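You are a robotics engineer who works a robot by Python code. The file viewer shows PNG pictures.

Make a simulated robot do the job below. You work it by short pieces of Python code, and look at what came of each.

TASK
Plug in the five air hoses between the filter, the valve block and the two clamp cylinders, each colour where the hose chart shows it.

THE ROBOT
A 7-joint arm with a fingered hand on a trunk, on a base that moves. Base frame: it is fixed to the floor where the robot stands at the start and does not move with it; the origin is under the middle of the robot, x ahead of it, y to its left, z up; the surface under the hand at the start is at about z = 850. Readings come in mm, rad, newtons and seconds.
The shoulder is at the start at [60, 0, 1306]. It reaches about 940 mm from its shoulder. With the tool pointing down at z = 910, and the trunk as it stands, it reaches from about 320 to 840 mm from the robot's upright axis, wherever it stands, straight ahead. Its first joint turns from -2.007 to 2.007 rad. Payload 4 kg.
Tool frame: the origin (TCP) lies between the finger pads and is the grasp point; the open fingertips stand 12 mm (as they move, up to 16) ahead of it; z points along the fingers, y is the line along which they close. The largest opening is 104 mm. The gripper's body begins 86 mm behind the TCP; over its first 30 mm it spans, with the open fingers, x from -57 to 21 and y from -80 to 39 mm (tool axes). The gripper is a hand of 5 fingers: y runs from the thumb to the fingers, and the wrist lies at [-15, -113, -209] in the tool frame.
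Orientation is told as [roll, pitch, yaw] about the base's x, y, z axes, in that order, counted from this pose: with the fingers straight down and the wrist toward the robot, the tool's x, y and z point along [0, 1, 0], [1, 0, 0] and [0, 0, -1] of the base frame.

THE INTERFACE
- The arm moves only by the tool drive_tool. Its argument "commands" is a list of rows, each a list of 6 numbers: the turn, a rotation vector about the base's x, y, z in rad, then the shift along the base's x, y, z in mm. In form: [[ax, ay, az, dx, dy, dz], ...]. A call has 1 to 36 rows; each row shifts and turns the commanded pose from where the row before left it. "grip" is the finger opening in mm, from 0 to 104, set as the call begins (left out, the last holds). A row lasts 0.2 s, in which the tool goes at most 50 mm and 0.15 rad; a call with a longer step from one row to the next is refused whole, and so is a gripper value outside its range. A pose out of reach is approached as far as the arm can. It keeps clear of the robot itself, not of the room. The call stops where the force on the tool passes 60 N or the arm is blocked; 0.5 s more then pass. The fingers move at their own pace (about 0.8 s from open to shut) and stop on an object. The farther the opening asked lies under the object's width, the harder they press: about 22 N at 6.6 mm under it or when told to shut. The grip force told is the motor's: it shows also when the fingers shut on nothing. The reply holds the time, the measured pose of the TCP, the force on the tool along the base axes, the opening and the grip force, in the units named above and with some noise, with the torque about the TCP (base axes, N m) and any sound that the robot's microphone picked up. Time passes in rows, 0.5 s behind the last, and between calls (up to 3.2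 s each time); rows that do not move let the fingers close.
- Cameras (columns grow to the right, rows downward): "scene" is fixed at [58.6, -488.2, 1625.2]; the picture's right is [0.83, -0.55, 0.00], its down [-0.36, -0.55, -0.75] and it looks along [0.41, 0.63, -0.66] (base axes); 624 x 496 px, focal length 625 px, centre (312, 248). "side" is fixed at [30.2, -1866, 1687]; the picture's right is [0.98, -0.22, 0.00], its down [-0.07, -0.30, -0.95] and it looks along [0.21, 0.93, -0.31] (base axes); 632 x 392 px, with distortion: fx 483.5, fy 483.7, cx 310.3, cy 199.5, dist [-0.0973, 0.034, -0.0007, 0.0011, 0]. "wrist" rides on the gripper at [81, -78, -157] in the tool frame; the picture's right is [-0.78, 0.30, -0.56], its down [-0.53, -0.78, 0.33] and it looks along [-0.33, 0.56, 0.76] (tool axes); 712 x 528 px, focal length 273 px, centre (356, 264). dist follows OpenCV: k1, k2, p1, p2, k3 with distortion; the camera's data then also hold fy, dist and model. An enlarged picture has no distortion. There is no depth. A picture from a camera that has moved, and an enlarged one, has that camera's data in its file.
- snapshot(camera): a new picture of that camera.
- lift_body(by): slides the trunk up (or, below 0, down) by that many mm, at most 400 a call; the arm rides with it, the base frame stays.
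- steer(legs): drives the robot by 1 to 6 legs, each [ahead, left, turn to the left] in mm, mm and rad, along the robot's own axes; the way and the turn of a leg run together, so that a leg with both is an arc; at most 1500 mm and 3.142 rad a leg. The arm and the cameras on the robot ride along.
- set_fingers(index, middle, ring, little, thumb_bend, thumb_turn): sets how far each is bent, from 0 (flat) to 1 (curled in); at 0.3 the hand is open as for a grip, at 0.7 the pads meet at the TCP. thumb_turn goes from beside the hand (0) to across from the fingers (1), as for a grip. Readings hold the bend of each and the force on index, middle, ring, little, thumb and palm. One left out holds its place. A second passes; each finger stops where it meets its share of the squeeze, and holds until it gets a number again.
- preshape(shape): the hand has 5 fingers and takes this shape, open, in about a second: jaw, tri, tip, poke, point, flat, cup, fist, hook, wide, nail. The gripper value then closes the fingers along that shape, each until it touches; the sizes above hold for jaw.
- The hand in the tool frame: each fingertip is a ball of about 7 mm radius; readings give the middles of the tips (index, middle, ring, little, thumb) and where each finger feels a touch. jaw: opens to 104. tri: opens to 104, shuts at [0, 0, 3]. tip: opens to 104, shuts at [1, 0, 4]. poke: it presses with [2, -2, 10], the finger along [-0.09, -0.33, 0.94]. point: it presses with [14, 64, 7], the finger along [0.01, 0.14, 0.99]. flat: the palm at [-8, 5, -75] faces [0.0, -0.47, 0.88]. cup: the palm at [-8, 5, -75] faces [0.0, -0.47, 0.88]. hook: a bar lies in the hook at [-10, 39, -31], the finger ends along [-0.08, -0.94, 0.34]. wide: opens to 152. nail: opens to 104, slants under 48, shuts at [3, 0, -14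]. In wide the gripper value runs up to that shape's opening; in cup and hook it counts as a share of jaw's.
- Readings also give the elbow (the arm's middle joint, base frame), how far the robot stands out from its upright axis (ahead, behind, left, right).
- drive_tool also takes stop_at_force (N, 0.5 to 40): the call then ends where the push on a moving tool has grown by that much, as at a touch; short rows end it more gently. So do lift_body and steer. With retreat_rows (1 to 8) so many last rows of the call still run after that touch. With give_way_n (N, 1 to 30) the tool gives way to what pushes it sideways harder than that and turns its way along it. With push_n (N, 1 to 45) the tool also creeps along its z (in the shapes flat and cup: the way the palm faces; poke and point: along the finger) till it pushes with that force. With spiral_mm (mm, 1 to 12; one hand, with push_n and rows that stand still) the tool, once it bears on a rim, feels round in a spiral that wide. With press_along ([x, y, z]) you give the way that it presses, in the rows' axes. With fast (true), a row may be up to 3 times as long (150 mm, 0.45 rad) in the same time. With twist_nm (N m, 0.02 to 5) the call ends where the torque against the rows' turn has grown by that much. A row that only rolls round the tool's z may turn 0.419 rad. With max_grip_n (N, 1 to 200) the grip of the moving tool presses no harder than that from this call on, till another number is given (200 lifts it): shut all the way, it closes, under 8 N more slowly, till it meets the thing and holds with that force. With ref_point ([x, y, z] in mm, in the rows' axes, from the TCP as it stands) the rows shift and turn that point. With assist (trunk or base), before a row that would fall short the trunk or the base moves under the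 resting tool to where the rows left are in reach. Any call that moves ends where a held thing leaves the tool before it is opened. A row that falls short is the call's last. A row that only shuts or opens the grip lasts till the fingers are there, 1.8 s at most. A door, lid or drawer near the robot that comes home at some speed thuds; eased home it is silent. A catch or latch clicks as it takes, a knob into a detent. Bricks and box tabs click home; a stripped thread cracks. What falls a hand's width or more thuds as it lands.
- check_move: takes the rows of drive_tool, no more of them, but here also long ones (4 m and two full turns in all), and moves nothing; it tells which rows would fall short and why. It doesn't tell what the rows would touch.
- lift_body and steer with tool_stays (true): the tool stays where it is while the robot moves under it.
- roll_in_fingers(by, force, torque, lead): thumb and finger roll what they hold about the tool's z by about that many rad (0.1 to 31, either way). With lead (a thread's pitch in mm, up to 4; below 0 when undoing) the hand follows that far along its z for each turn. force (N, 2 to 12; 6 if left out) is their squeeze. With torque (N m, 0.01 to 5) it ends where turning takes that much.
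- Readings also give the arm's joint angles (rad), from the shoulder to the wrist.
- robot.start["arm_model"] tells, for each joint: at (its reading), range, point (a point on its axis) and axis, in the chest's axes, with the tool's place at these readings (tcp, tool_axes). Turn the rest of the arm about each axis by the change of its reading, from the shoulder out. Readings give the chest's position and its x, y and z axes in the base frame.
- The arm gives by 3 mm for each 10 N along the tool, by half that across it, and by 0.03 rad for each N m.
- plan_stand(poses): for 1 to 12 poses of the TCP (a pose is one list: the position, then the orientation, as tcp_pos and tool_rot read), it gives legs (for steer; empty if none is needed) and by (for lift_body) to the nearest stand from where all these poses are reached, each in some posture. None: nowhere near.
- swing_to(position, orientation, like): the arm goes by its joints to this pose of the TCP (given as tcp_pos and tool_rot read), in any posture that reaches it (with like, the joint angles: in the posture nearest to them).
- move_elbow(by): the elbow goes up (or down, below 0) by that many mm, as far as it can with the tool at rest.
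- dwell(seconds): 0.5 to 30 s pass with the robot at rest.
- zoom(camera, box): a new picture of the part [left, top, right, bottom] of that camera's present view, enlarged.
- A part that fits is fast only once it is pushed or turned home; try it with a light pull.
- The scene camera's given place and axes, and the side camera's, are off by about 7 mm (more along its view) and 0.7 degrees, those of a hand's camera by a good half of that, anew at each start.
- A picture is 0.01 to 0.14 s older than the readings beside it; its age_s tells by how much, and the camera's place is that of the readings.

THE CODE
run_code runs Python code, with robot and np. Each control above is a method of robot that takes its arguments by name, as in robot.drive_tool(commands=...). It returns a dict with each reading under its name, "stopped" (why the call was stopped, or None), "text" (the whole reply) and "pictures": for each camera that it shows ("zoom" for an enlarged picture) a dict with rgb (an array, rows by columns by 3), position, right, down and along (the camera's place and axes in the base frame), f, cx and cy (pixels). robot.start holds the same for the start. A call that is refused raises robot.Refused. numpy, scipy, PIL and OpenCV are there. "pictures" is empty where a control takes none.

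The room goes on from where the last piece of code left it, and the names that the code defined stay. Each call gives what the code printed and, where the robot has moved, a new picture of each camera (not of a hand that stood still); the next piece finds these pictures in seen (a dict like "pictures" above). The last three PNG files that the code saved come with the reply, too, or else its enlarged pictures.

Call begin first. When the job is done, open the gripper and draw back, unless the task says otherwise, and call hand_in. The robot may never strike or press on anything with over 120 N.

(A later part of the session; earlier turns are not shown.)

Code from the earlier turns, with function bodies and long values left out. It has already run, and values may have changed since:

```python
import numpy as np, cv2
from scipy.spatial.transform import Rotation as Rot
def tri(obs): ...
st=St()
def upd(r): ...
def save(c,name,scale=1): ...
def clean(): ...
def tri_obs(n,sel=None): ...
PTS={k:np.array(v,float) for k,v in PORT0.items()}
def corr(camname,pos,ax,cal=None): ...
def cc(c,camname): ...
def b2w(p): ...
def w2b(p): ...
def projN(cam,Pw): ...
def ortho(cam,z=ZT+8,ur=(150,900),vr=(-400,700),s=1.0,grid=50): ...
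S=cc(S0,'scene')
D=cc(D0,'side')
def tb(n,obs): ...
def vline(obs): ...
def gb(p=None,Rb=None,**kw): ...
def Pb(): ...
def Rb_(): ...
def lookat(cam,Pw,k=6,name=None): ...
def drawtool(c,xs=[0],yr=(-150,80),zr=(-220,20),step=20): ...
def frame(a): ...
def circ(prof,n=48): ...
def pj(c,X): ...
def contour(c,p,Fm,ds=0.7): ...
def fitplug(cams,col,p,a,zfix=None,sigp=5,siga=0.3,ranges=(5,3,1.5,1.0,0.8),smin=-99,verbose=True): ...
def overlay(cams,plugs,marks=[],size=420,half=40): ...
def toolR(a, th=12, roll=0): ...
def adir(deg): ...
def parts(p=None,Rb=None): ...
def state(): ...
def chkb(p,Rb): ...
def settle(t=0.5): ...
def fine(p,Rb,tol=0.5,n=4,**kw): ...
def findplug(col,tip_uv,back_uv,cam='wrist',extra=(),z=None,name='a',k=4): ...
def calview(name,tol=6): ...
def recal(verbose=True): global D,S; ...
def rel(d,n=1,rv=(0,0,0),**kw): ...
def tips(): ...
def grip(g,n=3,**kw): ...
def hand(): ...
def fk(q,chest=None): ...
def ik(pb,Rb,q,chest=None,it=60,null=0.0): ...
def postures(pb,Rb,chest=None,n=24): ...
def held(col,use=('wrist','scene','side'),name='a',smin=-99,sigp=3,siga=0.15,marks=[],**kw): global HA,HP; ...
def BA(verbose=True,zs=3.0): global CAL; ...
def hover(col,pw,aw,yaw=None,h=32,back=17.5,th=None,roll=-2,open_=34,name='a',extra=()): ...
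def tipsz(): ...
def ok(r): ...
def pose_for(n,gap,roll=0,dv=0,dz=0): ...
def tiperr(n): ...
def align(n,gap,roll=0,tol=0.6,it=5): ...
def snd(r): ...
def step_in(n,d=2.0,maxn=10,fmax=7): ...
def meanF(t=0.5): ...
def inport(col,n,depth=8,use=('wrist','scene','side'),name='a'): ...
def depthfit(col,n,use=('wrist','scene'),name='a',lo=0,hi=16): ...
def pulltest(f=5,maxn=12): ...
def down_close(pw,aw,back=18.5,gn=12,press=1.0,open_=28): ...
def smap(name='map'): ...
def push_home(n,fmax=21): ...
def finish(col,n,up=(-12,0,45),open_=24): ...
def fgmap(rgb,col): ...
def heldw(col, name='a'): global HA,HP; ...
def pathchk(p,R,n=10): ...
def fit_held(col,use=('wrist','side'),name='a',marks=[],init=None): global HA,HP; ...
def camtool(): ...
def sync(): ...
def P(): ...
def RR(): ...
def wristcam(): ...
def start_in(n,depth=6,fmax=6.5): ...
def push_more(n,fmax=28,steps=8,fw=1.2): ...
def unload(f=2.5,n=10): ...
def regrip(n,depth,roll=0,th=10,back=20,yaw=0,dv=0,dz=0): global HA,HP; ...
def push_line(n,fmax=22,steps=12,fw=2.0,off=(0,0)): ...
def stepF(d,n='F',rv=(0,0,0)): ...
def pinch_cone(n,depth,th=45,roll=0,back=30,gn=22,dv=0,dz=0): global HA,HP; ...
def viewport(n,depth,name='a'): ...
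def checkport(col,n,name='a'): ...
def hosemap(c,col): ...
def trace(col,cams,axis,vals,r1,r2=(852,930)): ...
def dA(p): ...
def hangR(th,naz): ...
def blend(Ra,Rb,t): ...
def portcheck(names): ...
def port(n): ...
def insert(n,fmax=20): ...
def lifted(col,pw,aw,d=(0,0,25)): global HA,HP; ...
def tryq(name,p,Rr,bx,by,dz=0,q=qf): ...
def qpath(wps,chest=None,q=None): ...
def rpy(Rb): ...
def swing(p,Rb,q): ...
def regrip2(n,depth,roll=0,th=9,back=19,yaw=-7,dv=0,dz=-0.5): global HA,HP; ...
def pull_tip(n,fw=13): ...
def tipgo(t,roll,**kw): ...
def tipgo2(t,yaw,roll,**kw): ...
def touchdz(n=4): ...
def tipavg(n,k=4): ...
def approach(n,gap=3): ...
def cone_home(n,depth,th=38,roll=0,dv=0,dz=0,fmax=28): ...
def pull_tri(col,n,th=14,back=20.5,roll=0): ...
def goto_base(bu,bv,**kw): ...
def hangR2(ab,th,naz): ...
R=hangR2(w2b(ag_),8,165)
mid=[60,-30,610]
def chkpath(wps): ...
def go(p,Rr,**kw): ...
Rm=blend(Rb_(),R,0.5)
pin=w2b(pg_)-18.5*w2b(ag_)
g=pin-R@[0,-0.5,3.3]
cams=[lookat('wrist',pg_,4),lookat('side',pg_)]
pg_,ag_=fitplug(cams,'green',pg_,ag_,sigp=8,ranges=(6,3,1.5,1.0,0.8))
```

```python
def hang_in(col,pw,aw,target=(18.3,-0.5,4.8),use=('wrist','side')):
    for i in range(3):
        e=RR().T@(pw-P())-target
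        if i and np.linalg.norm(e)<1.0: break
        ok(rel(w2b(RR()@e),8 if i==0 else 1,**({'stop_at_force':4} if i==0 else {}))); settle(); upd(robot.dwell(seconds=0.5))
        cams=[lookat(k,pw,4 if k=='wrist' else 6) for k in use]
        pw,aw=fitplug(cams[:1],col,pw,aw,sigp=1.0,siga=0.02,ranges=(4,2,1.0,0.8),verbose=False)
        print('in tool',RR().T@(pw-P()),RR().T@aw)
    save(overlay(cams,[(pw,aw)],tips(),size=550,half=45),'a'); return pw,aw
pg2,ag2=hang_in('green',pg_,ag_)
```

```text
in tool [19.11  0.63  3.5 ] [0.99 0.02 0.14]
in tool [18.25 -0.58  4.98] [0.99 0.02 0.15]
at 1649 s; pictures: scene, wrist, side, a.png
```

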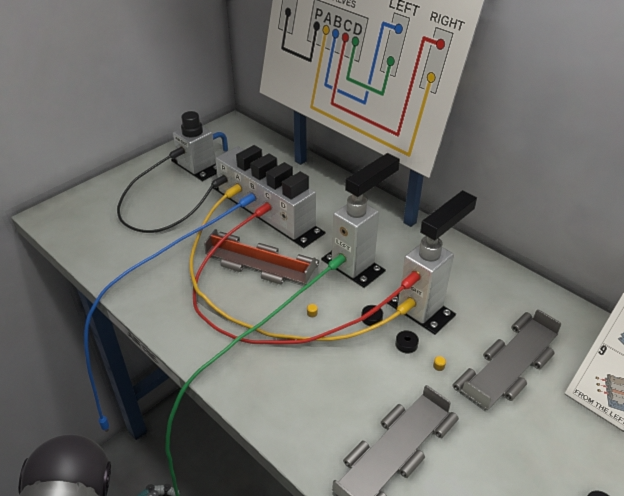

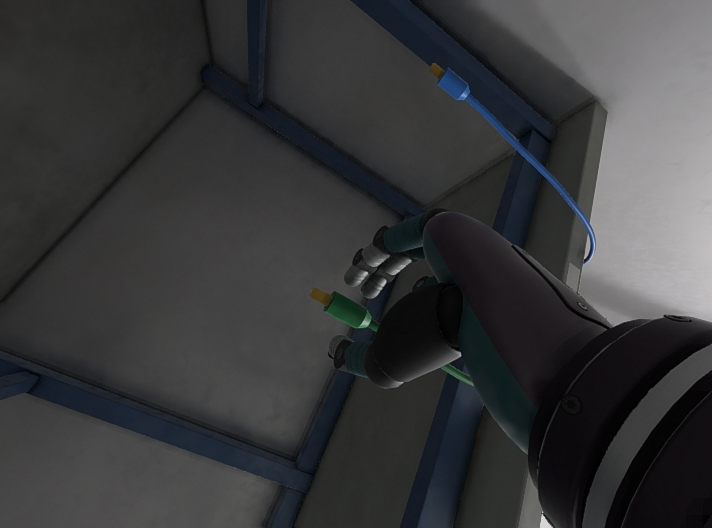

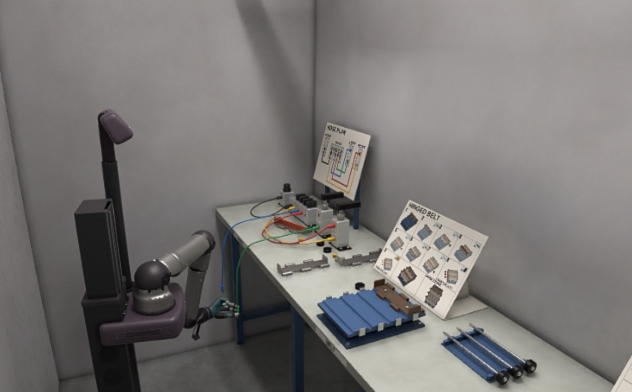

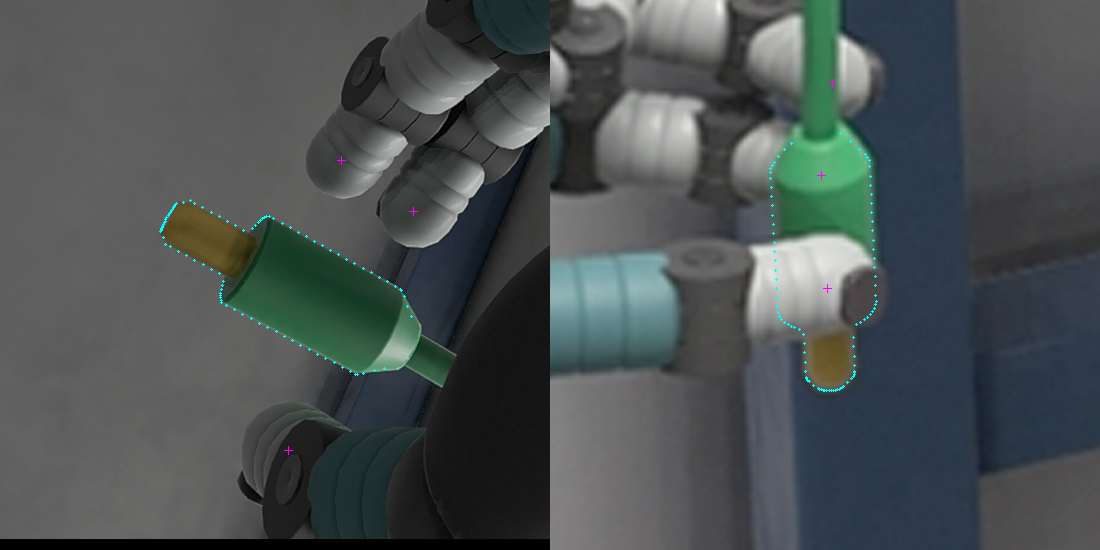

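```python
grip(0,6,max_grip_n=11); hand(); print(touchdz())
HP=np.array([18.3,-3,5.5]); HA=np.array([.99,-.1,.14])
fit_held2('green',use=('wrist',),p0z=0.14,sp=0.03,marks=tips())
```

```text
w 10.3 g 10.6 ff [4.2, 6.9, 0.0, 0.0, 11.2, 0.1] tips [[8.4, 11.7, 3.7], [-7.2, 11.3, 3.3], [1.0, -14.8, 3.3]] touch [[9.1, 7.0, 4.0], [-7.7, 5.5, 3.5], None, None, [0.3, -9.8, 3.0]] []
[ 0.  -0.1 -0.3]
green in tool [18.13  0.31  6.45] [0.99 0.07 0.18] n [182] pin [ 0.   -1.65  3.4 ] [-18.5  -0.8   0.2]
at 1652 s; pictures: scene, wrist, side, a.png
```

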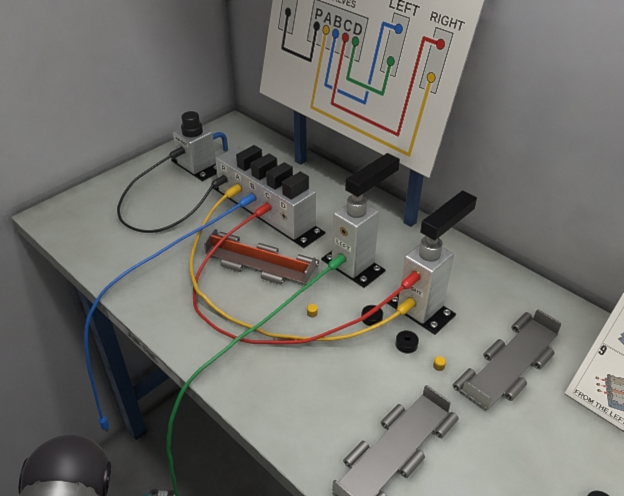

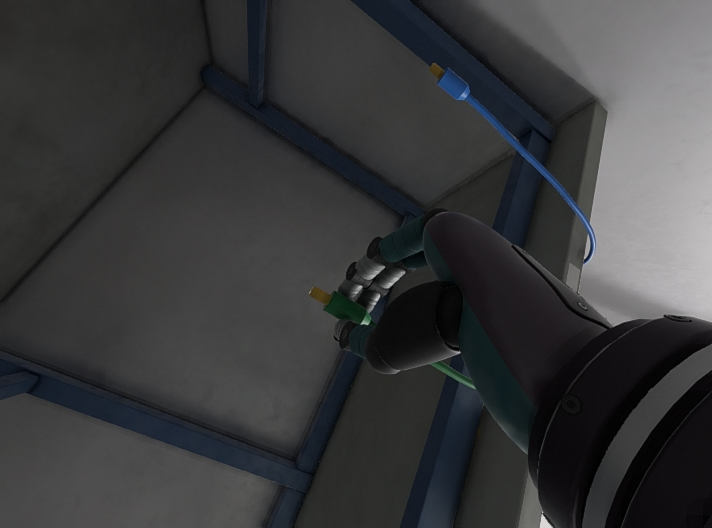

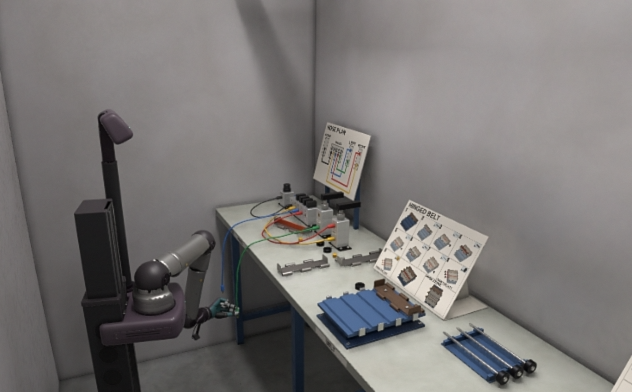

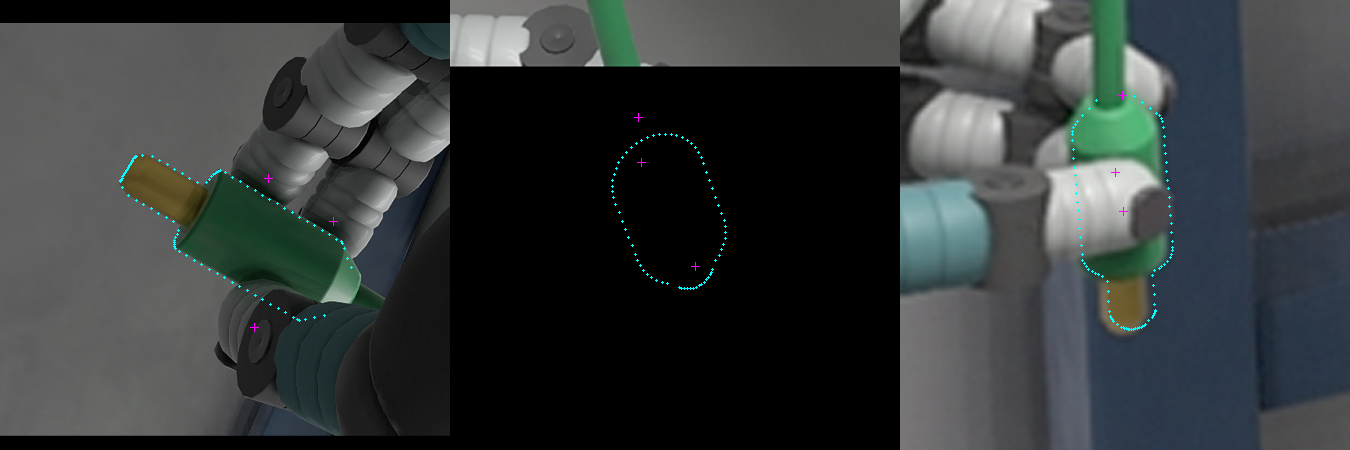

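```python
Rh=Rb_(); Rv=toolR(adir(160),8)
wp=[([75,40,620],blend(Rh,Rv,0.4)),([0,50,735],blend(Rh,Rv,0.75))]
print(chkpath(wp)); qpath(wp)
assert chkpath(wp).startswith('every')
for p,Rr in wp: go(p,Rr,step=12,rstep=0.07)
state(); hand()
r=upd(robot.lift_body(by=250,tool_stays=True)); print(r['stopped']); ok(r); state()
wp=[([-20,60,880],Rv),([20,80,1050],toolR(adir(150),0))]
print(chkpath(wp)); qpath(wp)
```

```text
every row is in reach
[75, 40, 620] e 0.000 [-1.03  1.04  0.28  2.15  0.56 -1.13 -1.26] elbow [ -17.  -68. 1115.] {'wrist': array([-92., -29., 775.]), 'cam': array([-110.,   14.,  670.])}
[0, 50, 735] e 0.000 [-0.7   0.48  0.58  2.3   0.72 -0.38 -1.18] elbow [ -81. -213. 1249.] {'wrist': array([-73., -47., 940.]), 'cam': array([-137.,   13.,  866.])}
tcp b [  1.5  52.5 733. ] q [-0.466, 0.565, 0.86, 2.299, 0.911, -0.487, -1.456] elbow [ -43. -246. 1226.] {'wrist': array([-72., -45., 937.]), 'cam': array([-136.,   15.,  863.])} F [-0.2 -0.1 -1. ] w 10.8 10.5
w 10.8 g 10.5 ff [5.0, 6.1, 0.0, 0.0, 11.1, 0.0] tips [[7.8, 12.3, 3.7], [-10.4, 10.4, 4.6], [0.3, -15.0, 2.4]] touch [[8.7, 6.2, 4.0], [-7.6, 4.8, 3.5], None, None, [-0.4, -9.0, 4.1]] []
None
tcp b [  3.1  51.9 732. ] q [-0.567, 1.466, 0.588, 2.014, 0.199, -0.939, -1.255] elbow [  99. -171. 1212.] {'wrist': array([-70., -46., 936.]), 'cam': array([-134.,   14.,  863.])} F [0.4 0.7 0.4] w 10.0 11.0
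every row is in reach
[-20, 60, 880] e 0.000 [-0.33  1.02  0.79  2.19  0.36 -0.37 -1.1 ] elbow [  73. -255. 1362.] {'wrist': array([ -17.,  -61., 1085.]), 'cam': array([-102.,    7., 1047.])}
[20, 80, 1050] e 0.000 [-1.19  0.27 -0.06  2.13  0.74  0.13 -0.82] elbow [-171. -211. 1517.] {'wrist': array([ -24.,  -25., 1259.]), 'cam': array([ -89.,   53., 1207.])}
at 1663 s; pictures: scene, wrist, side
```

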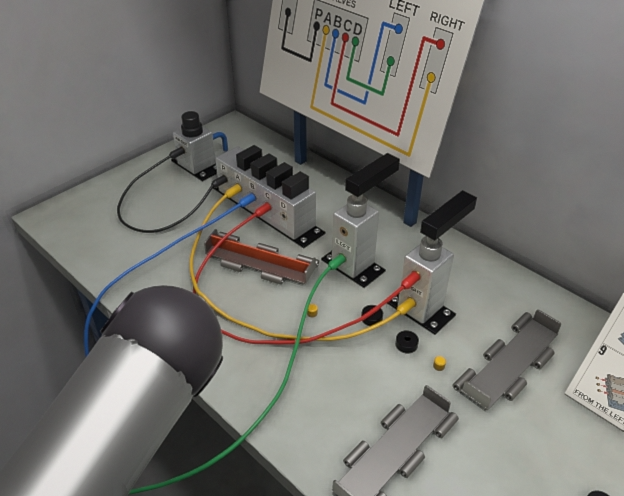

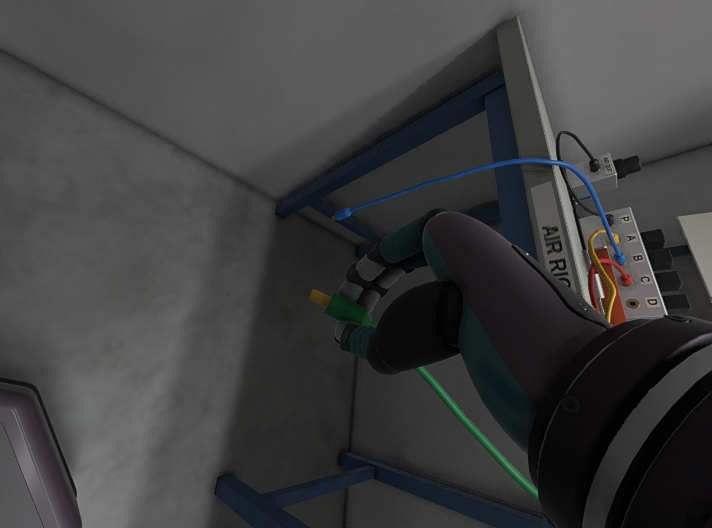

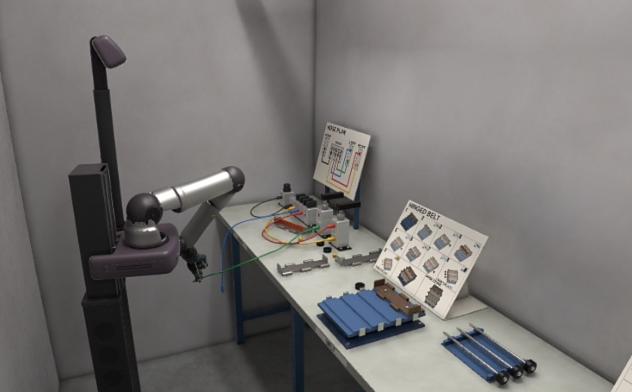

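```python
wp=[([-15,130,880],toolR(adir(150),4))]; print(chkpath(wp)); assert chkpath(wp).startswith('every')
go(*wp[0],step=12,rstep=0.07); state()
r=upd(robot.lift_body(by=150)); ok(r); state()
wp=[([100,190,1120],toolR(adir(120),8))]; print(chkpath(wp)); assert chkpath(wp).startswith('every')
go(*wp[0],step=12,rstep=0.07); state(); hand()
```

```text
every row is in reach
tcp b [-17.  129.  880.2] q [-0.536, 1.079, 0.853, 2.047, 0.756, -0.602, -1.237] elbow [  68. -191. 1348.] {'wrist': array([ -48.,   17., 1088.]), 'cam': array([-116.,   97., 1043.])} F [1.  0.7 0. ] w 9.4 10.8
tcp b [ -15.   129.7 1030. ] q [-0.531, 1.087, 0.86, 2.049, 0.752, -0.609, -1.244] elbow [  71. -196. 1494.] {'wrist': array([ -46.,   17., 1238.]), 'cam': array([-115.,   97., 1192.])} F [ 0.9  0.3 -0.3] w 9.7 10.8
every row is in reach
tcp b [ 100.6  188.4 1119.4] q [-0.595, 0.932, 0.866, 1.73, 1.382, -0.679, -1.36] elbow [  39. -187. 1539.] {'wrist': array([  25.,   93., 1324.]), 'cam': array([   4.,  199., 1286.])} F [1.  0.3 0.3] w 11.0 11.2
w 11.0 g 11.2 ff [4.0, 6.9, 0.0, 0.0, 11.0, 0.0] tips [[7.7, 11.9, 3.2], [-7.9, 9.8, 3.3], [0.1, -13.6, 3.9]] touch [[7.6, 6.2, 3.7], [-8.2, 6.4, 2.4], None, None, [-0.4, -8.5, 2.3]] []
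at 1673 s; pictures: scene, wrist, side
```

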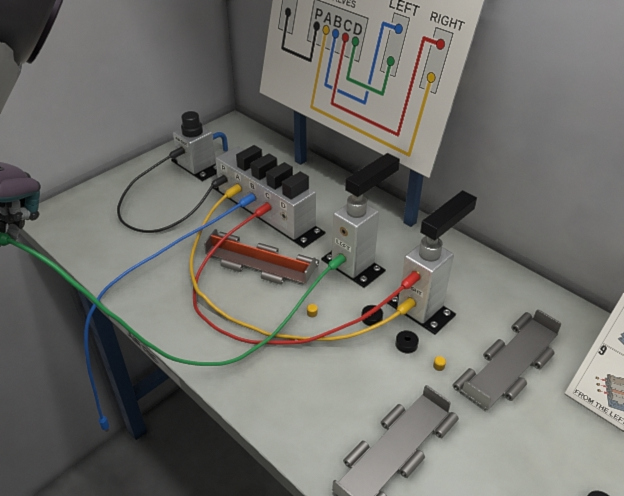

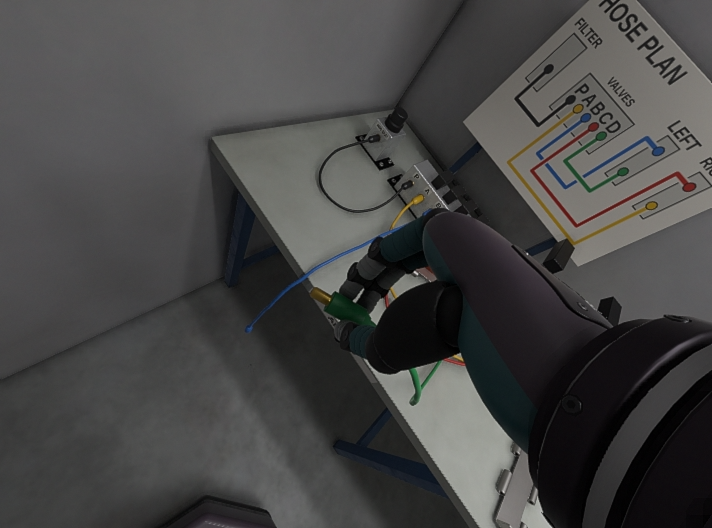

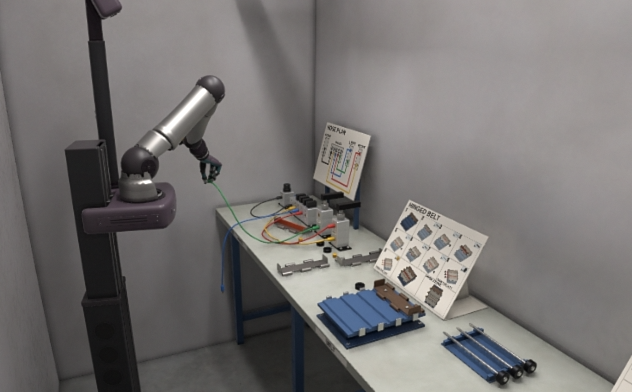

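```python
goto_base(-285,-30,tool_stays=True); state()
wp=[([230,240,1170],toolR(adir(70),12)),([340,230,1130],toolR(adir(25),12))]; print(chkpath(wp)); assert chkpath(wp).startswith('every')
for p,Rr in wp: go(p,Rr,step=12,rstep=0.07)
state(); hand()
goto_base(-130,40,tool_stays=True); state()
```

```text
base None [-281.  -27.    0.] -0.007 []
tcp b [  98.7  191.8 1120.5] q [0.131, 0.665, 0.953, 2.318, 0.824, -0.394, -1.052] elbow [ -22. -115. 1607.] {'wrist': array([  23.,   97., 1326.]), 'cam': array([   2.,  203., 1287.])} F [-0.3 -0.3  0.7] w 10.8 11.0
every row is in reach
tcp b [ 341.4  229.9 1127.3] q [-0.494, 1.077, 0.674, 1.203, 1.815, -1.36, -0.707] elbow [  72.   47. 1498.] {'wrist': array([ 242.,  308., 1329.]), 'cam': array([ 351.,  321., 1298.])} F [ 0.  -0.3  0.4] w 9.5 10.8
w 9.5 g 10.8 ff [3.5, 7.3, 0.0, 0.0, 10.5, 0.0] tips [[9.2, 11.8, 4.4], [-8.9, 9.8, 2.9], [0.8, -15.0, 3.0]] touch [[9.1, 7.0, 4.1], [-7.8, 5.5, 2.8], None, None, [-0.3, -10.5, 3.3]] []
base None [-138.   49.    0.] 0.001 []
tcp b [ 338.4  233.5 1128.2] q [-0.374, 0.785, 0.735, 1.861, 1.836, -1.262, -0.328] elbow [ 169.   71. 1578.] {'wrist': array([ 239.,  312., 1330.]), 'cam': array([ 349.,  324., 1298.])} F [ 0.6  0.3 -0.5] w 9.7 10.9
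at 1688 s; pictures: scene, wrist, side
```

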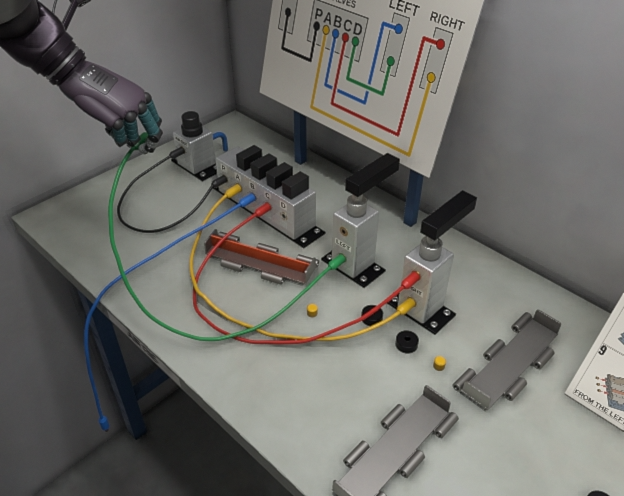

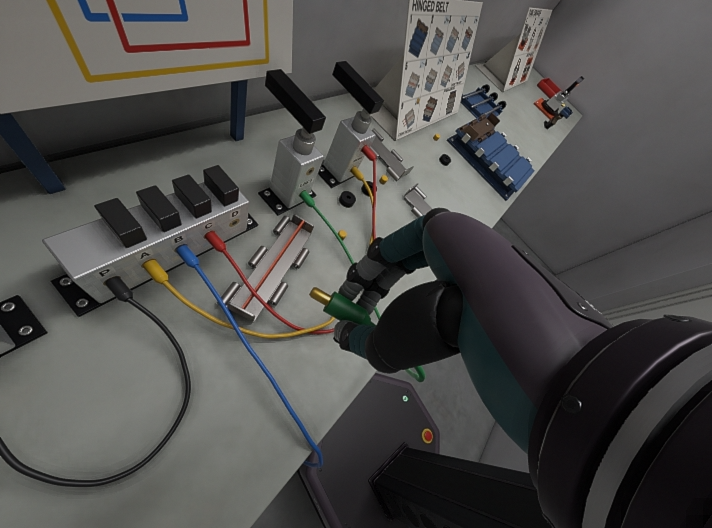

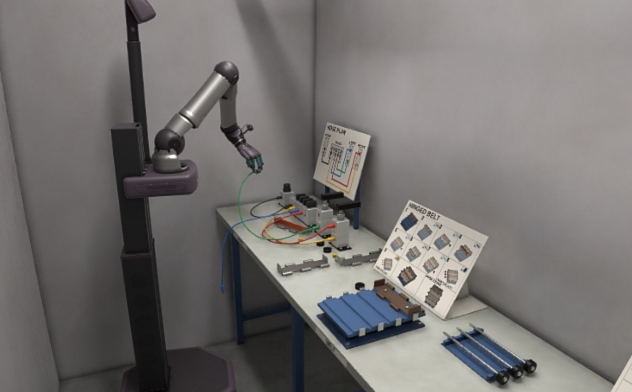

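```python
go([440,175,990],toolR(adir(3),9),step=12,rstep=0.07)
goto_base(0,90,tool_stays=True)
go([450,170,950],toolR(adir(3),9),step=10); settle(); state(); hand()
portcheck(['D','LT'])
fit_held2('green',use=('wrist','side'),p0z=0.16,sp=0.05)
```

```text
base None [ 2. 87.  0.] -0.003 []
tcp b [448.6 170.4 949.7] q [-0.344, 1.182, 0.497, 1.817, 1.712, -1.131, 0.086] elbow [ 381.  114. 1465.] {'wrist': array([ 395.,  280., 1154.]), 'cam': array([ 500.,  251., 1118.])} F [ 0.4  0.3 -0.6] w 9.8 11.1
w 9.8 g 11.1 ff [3.7, 7.0, 0.0, 0.0, 10.7, 0.1] tips [[8.0, 11.9, 4.2], [-8.7, 10.0, 3.6], [-0.5, -13.5, 3.5]] touch [[8.5, 7.5, 4.3], [-7.5, 6.6, 2.7], None, None, [-1.8, -9.5, 3.2]] []
D seen minus model [-0.2 -0.2  0.2]
LT seen minus model [-0.5 -0.5  0.4]
green in tool [17.75  0.3   6.32] [0.99 0.06 0.17] n [175, 8] pin [ 0.   -1.28  3.4 ] [-18.1   0.4  -0.1]
at 1697 s; pictures: scene, wrist, side, a.png
```

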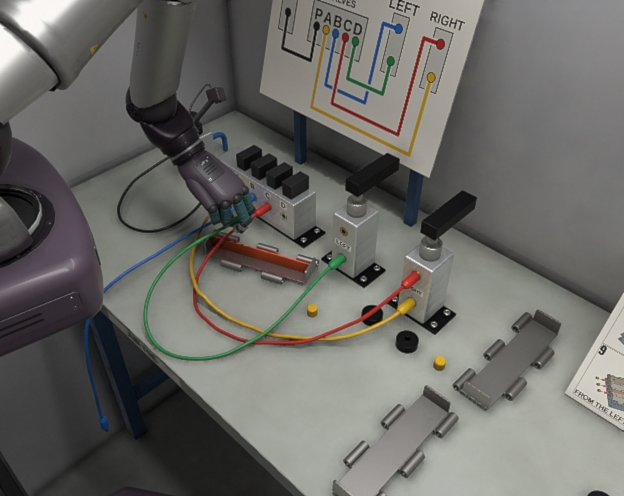

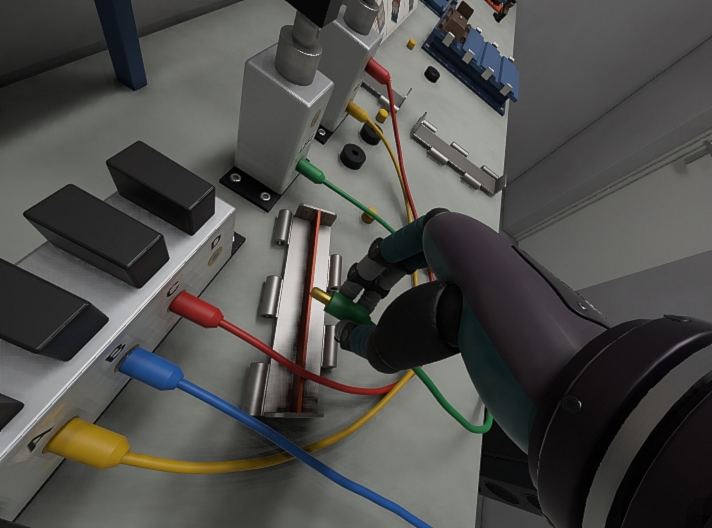

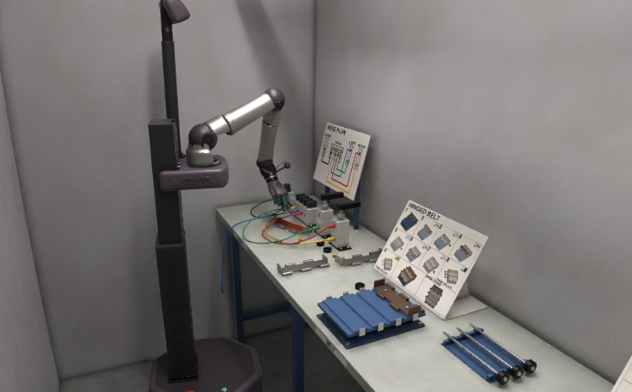

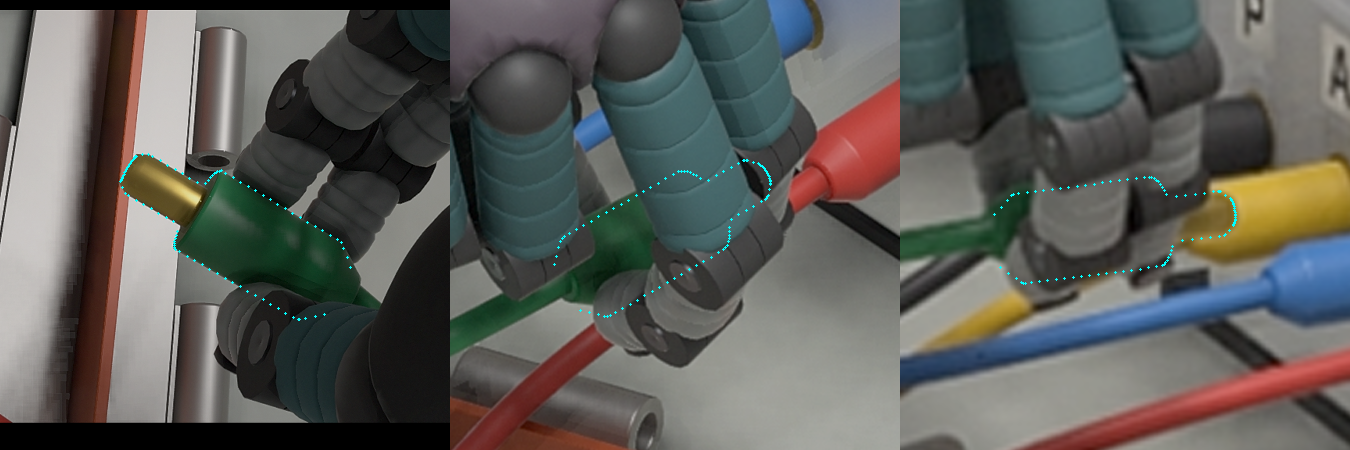

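```python
OFF=np.array([-0.3,-0.3,0.3])
p,Rr=pose_for('D',17,0,dz=25); go(p,Rr,step=10,stop_at_force=5)
align('D',17,0,tol=0.9,it=3); settle()
fit_held2('green',use=('wrist','side'),p0z=0.16,sp=0.05,marks=[PTS['D']],name='b'); print(tiperr('D'))
align('D',4,0,tol=0.9,it=3)
for i in range(16):
    e=tiperr('D')[0]; d=[1.6,0,0]
    if e[0]<0: d=[1.6,-0.4*e[1],-0.4*e[2]]
    F,s=stepF(d,'D')
    if s or -F[0]>10.5 or st.r['stopped']: break
    if -F[0]>6.5 and tiperr('D')[0][0]<2.5: print('not entering'); break
hand(); viewport('D',8)
```

```text
aligned (array([-15.97,   0.7 ,   0.44]), array([0., 0.])) 1
green in tool [18.13 -0.65  5.81] [0.99 0.04 0.16] n [175, 46] pin [ 0.   -2.12  3.4 ] [-18.3   0.8  -0.4]
(array([-15.87,   2.11,   1.29]), array([1.6, 0.8]))
aligned (array([-4.54, -0.71, -0.36]), array([-0., -0.])) 0
 d [1.6 0.3 0.1] [-2.39 -0.07 -1.56] F [ 0.2 -0.7 -0.6] T [-0.01  0.02  0.01] w 9.4 [3.9, 6.7, 10.5] tipx [8.3, -8.7, 0.3]  
 d [1.6 0.  0.6] [-1.06 -0.04 -0.65] F [ 0.1 -0.  -0.1] T [-0.01  0.01  0.01] w 9.4 [3.8, 6.6, 10.5] tipx [8.3, -8.7, 0.3]  
 d [1.6 0.  0.3] [ 2.17 -0.39 -0.71] F [-0.1 -0.2 -0.4] T [ 0.04 -0.01 -0.01] w 9.4 [4.0, 6.6, 10.5] tipx [8.3, -8.7, 0.3]  
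 d [1.6 0.  0. ] [ 1.29  0.71 -0.16] F [-0.4 -0.2  0. ] T [ 0.01 -0.02 -0.01] w 9.4 [3.9, 6.6, 10.5] tipx [8.3, -8.7, 0.3]  
 d [1.6 0.  0. ] [ 3.83  0.62 -0.6 ] F [-1.4  0.2 -0.1] T [ 0.01  0.02 -0.01] w 9.4 [3.9, 6.8, 10.8] tipx [8.3, -8.7, 0.3]  
 d [1.6 0.  0. ] [5.78 1.74 0.71] F [-3.4 -0.2 -0. ] T [ 0.02 -0.01  0.02] w 9.4 [3.9, 7.0, 11.0] tipx [8.3, -8.7, 0.3]  
 d [1.6 0.  0. ] [ 7.11 -0.64  0.84] F [-4.9  0.4 -0.5] T [ 0.01 -0.02  0.03] w 9.5 [4.0, 7.0, 11.5] tipx [8.3, -8.7, -0.3]  
 d [1.6 0.  0. ] [ 7.98 -0.64 -0.6 ] F [-5.1  0.1 -0.7] T [0.02 0.04 0.02] w 9.5 [4.1, 7.0, 11.3] tipx [8.3, -8.7, 0.5]  
 d [1.6 0.  0. ] [9.98 0.92 0.33] F [-6.9  0.  -0.2] T [-0.02  0.02  0.03] w 9.5 [4.3, 7.2, 11.2] tipx [8.3, -8.7, -1.0]  
 d [1.6 0.  0. ] [10.37  1.02  0.14] F [-7.7  0.1 -1. ] T [0.   0.01 0.03] w 9.5 [4.4, 7.0, 11.2] tipx [8.3, -8.7, 0.5]  
 d [1.6 0.  0. ] [10.26  0.   -1.35] F [-9.6 -0.3 -0.7] T [ 0.01 -0.03  0.03] w 9.5 [4.5, 7.4, 11.3] tipx [7.8, -8.7, -1.2]  
 d [1.6 0.  0. ] [10.64 -0.04 -1.42] F [-10.9  -0.   -0.8] T [ 0.03  0.06 -0.01] w 9.5 [4.5, 7.3, 11.3] tipx [8.1, -8.7, -1.2]  
w 9.5 g 10.6 ff [4.5, 7.3, 0.0, 0.0, 11.3, 0.0] tips [[8.1, 10.7, 3.3], [-8.7, 10.0, 3.6], [-1.2, -15.0, 3.6]] touch [[9.4, 7.6, 3.5], [-9.0, 6.1, 2.6], None, None, [-1.4, -9.9, 2.5]] []
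at 1715 s; pictures: scene, wrist, side, b.png, a.png
```

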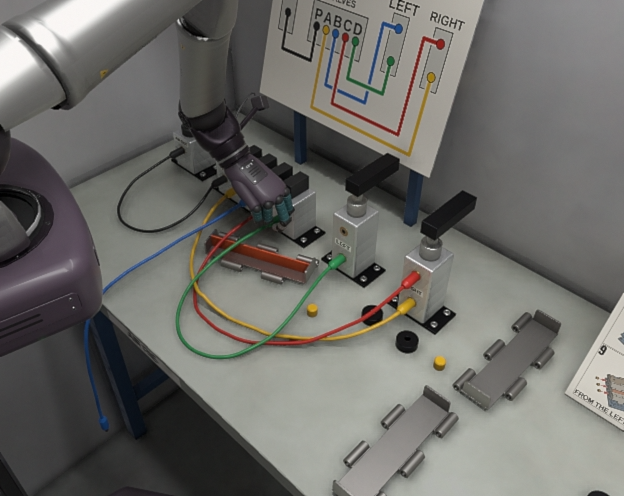

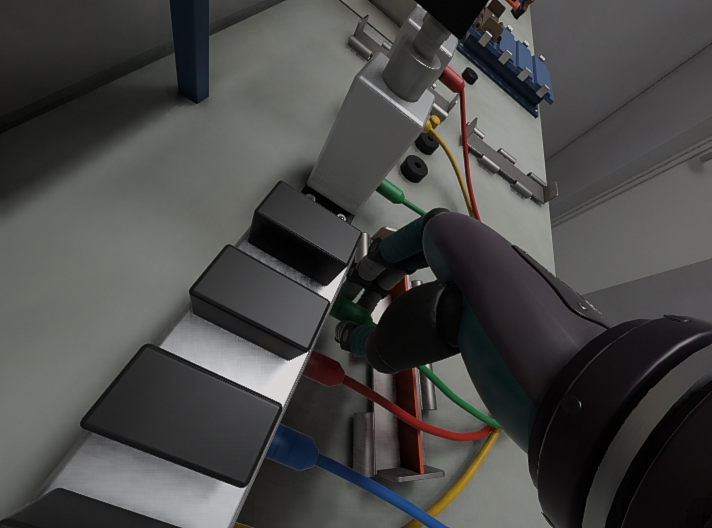

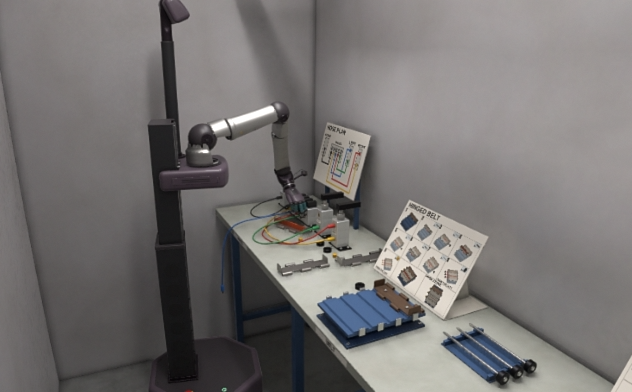

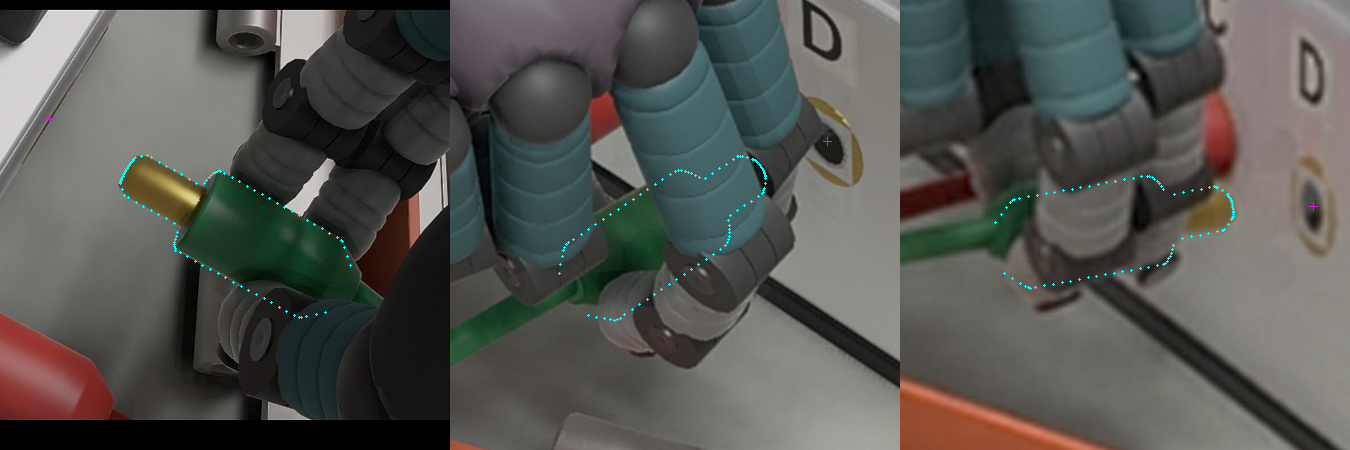

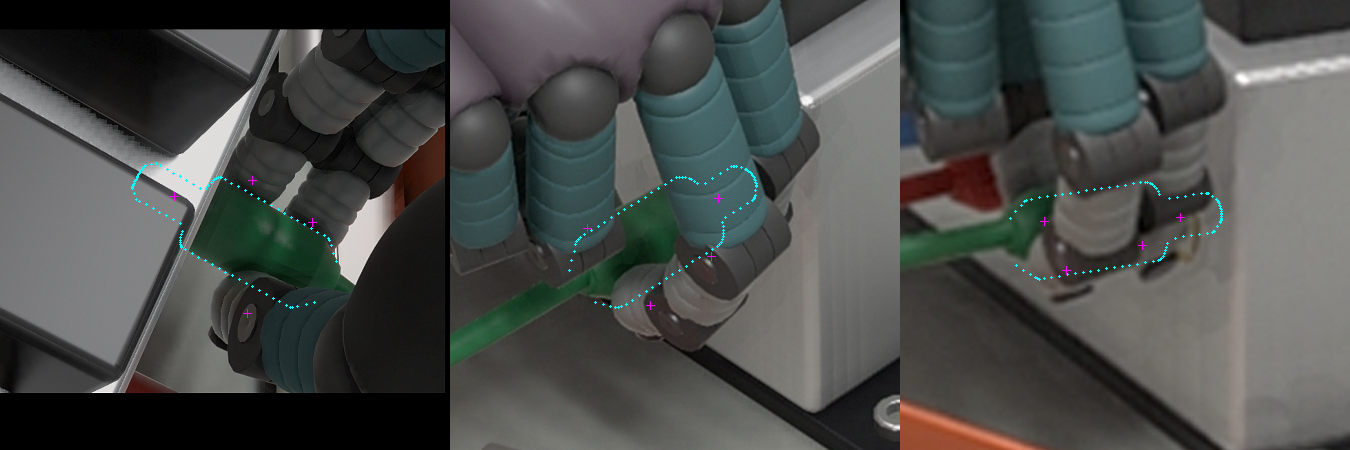

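```python
grip(0,3,max_grip_n=22); hand()
for i in range(9):
    F,s=stepF([1.6,0,0.1],'D')
    if s or -F[0]>21 or st.r['stopped'] or st.r['fingertips'][4][0]<-4.5: break
print(s); hand()
if s:
    finish('green','D'); ok(rel([-45,0,40],6)); settle(); checkport('green','D')
```

```text
w 8.4 g 22.1 ff [9.5, 15.2, 0.0, 0.0, 21.8, 0.1] tips [[8.1, 10.7, 3.3], [-9.7, 10.9, 4.2], [-0.1, -13.3, 3.0]] touch [[7.9, 6.9, 3.9], [-7.7, 5.6, 3.4], None, None, [-0.4, -9.4, 2.1]] []
 d [1.6 0.  0.1] [10.15 -0.59 -0.91] F [-13.1  -2.2  -1.1] T [-0.01  0.   -0.01] w 7.9 [10.3, 18.3, 23.4] tipx [8.3, -5.0, -0.1]  
 d [1.6 0.  0.1] [ 9.97 -1.02 -0.85] F [-13.7  -1.3  -1.8] T [ 0.    0.02 -0.01] w 7.8 [10.1, 16.5, 22.6] tipx [8.3, -4.9, -0.1]  
 d [1.6 0.  0.1] [12.89  0.66 -0.64] F [-15.5  -1.7  -2.8] T [ 0.    0.   -0.01] w 8.6 [9.7, 16.0, 21.1] tipx [8.4, -6.8, -0.5]  
 d [1.6 0.  0.1] [13.96 -0.64 -1.08] F [-16.2  -1.8  -2.7] T [-0.03  0.01 -0.06] w 7.3 [10.6, 13.5, 22.2] tipx [8.0, -5.9, -3.6]  
 d [1.6 0.  0.1] [15.57  0.22 -0.61] F [-19.2  -2.7  -2.6] T [-0.05  0.06 -0.13] w 7.2 [10.7, 13.9, 22.0] tipx [8.0, -5.9, -3.6]  
 d [1.6 0.  0.1] [15.95 -0.47 -1.21] F [-19.3  -1.8  -3.8] T [-0.02  0.04 -0.13] w 7.1 [10.5, 13.5, 22.3] tipx [8.0, -5.9, -3.6]  
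 d [1.6 0.  0.1] [17.09 -0.19 -1.87] F [-20.4  -1.7  -4.5] T [-0.04  0.01 -0.12] w 7.0 [11.1, 13.5, 22.5] tipx [8.0, -5.9, -4.2]  
 d [1.6 0.  0.1] [18.62 -1.78 -0.65] F [-21.9  -1.9  -3. ] T [-0.04 -0.04 -0.16] w 7.0 [15.2, 13.4, 22.4] tipx [8.0, -6.1, -4.2] {'heard': 'snap'} 
True
w 7.0 g 21.9 ff [15.2, 13.4, 0.0, 0.0, 22.4, 0.1] tips [[8.0, 10.3, 3.2], [-6.1, 10.9, 5.4], [-4.2, -13.6, 3.0]] touch [[8.1, 6.8, 3.8], [-5.9, 7.2, 4.1], None, None, [-5.0, -9.5, 1.7]] ['heard: snap']
 pull [541.24 162.84 903.72] [-20.1  -2.6  -3. ] [] 
 pull [539.8  163.38 901.95] [-16.   -0.9  -2.8] [] 
 pull [539.73 163.23 901.77] [-13.5  -1.4  -1.8] [] 
 pull [541.42 164.35 902.96] [-8.9 -1.1 -1.5] [] 
 pull [540.37 163.14 903.19] [-5.   0.2 -2.2] [] 
 pull [540.51 164.22 903.16] [ 0.6  0.5 -1.1] [] 
 pull [539.8  163.14 902.49] [ 4.4  0.4 -1.1] [] 
 pull [539.58 163.5  902.44] [ 6.  -0.  -1.8] []
at 1737 s; pictures: scene, wrist, side, a.png
```

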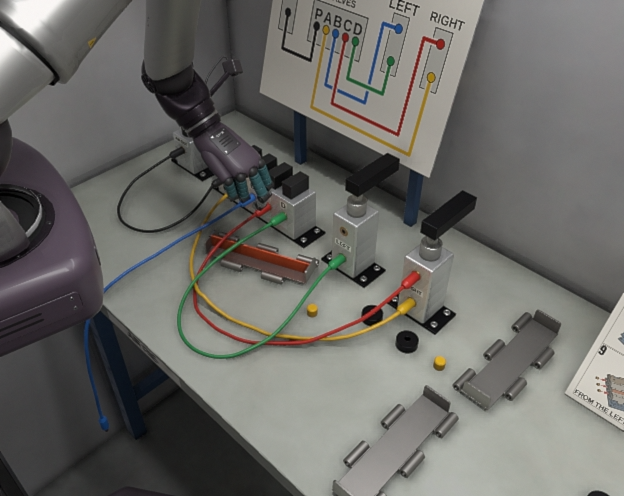

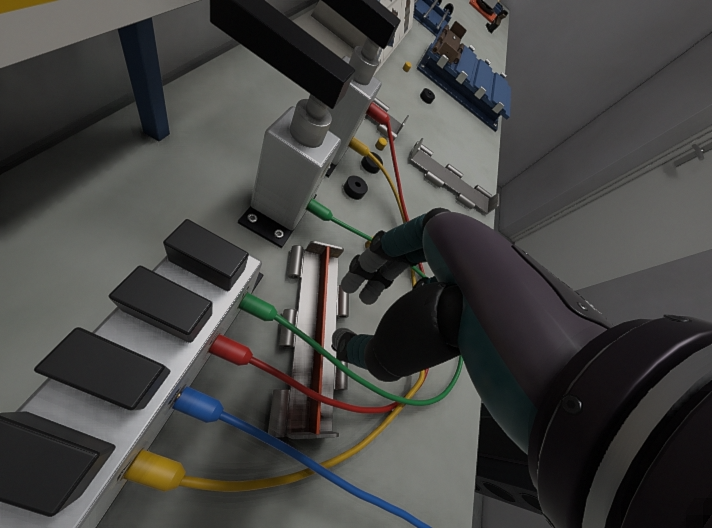

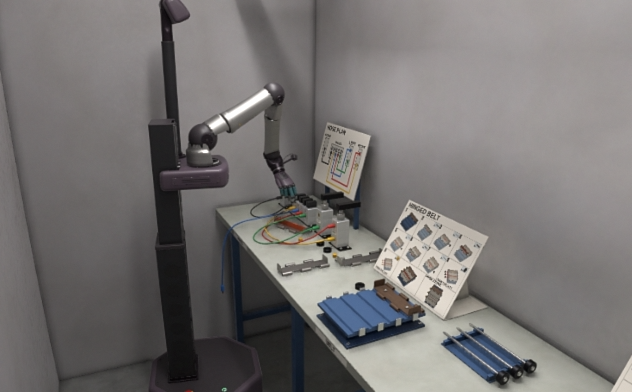

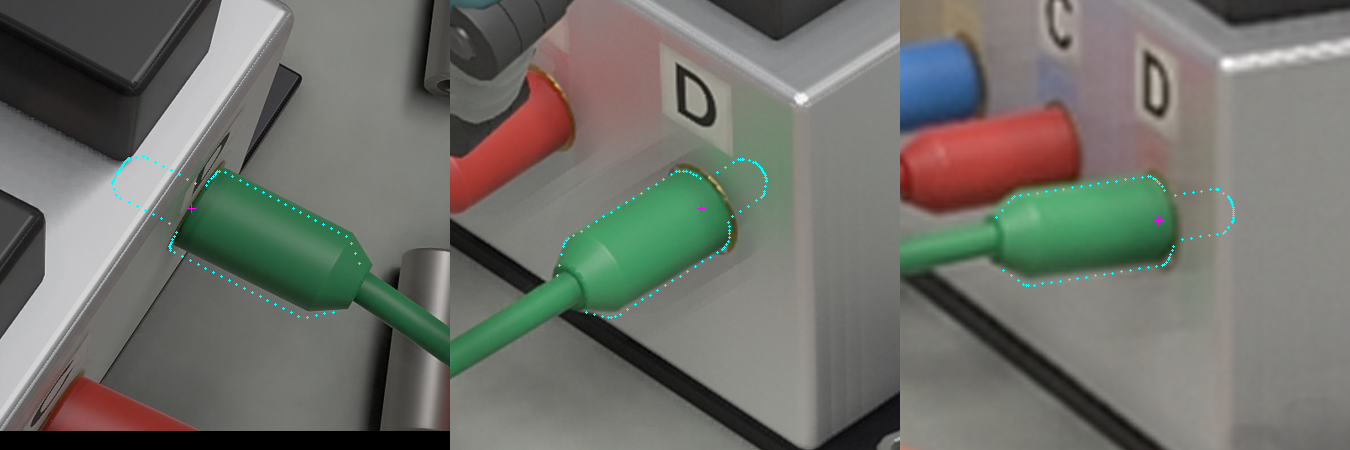

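```python
go([400,150,1080],toolR(adir(45),8),step=25,stop_at_force=8)
goto_base(-285,-40)
p,Rr=[80,170,1060],toolR(adir(100),5); print(chkb(p,Rr)); go(p,Rr,step=25,stop_at_force=8); state()
r=upd(robot.lift_body(by=-400)); ok(r); grip(36,2); settle(); state()
pb_=b2w([157,265,540]); ab_=np.array([0,0,-1.])
Pt,e=tri([(S,104,429),(D,222,291)]); print(w2b(Pt),e); pb_=Pt
cams=[lookat('wrist',pb_,5),lookat('side',pb_),lookat('scene',pb_)]
pb_,ab_=fitplug(cams,'blue',pb_,ab_,sigp=12,ranges=(10,6,3,1.5,1.0,0.8))
save(overlay(cams,[(pb_,ab_)],[],size=450,half=45),'b')
```

```text
base None [-285.  -45.    0.] -0.002 []
every row is in reach
tcp b [  77.4  167.3 1058.7] q [-0.337, 0.759, 0.625, 2.351, 0.796, -0.761, -0.506] elbow [  11.  -26. 1583.] {'wrist': array([ -28.,  115., 1266.]), 'cam': array([ -10.,  220., 1223.])} F [-0.1 -0.2 -0.1] w 25.1 0.1
tcp b [ 78.4 167.4 659.4] q [-0.323, 0.778, 0.637, 2.347, 0.791, -0.775, -0.515] elbow [  17.  -30. 1183.] {'wrist': array([-27., 115., 866.]), 'cam': array([ -9., 220., 823.])} F [ 0.2 -0.6 -1.3] w 33.9 0.1
[153.62 280.97 523.38] [0.8, 0.8]
blue bench p [157.2  281.46 524.58] axis [-0.01 -0.   -1.  ] n [94, 148, 20] med 0.09
at 1759 s; pictures: scene, wrist, side, b.png
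```

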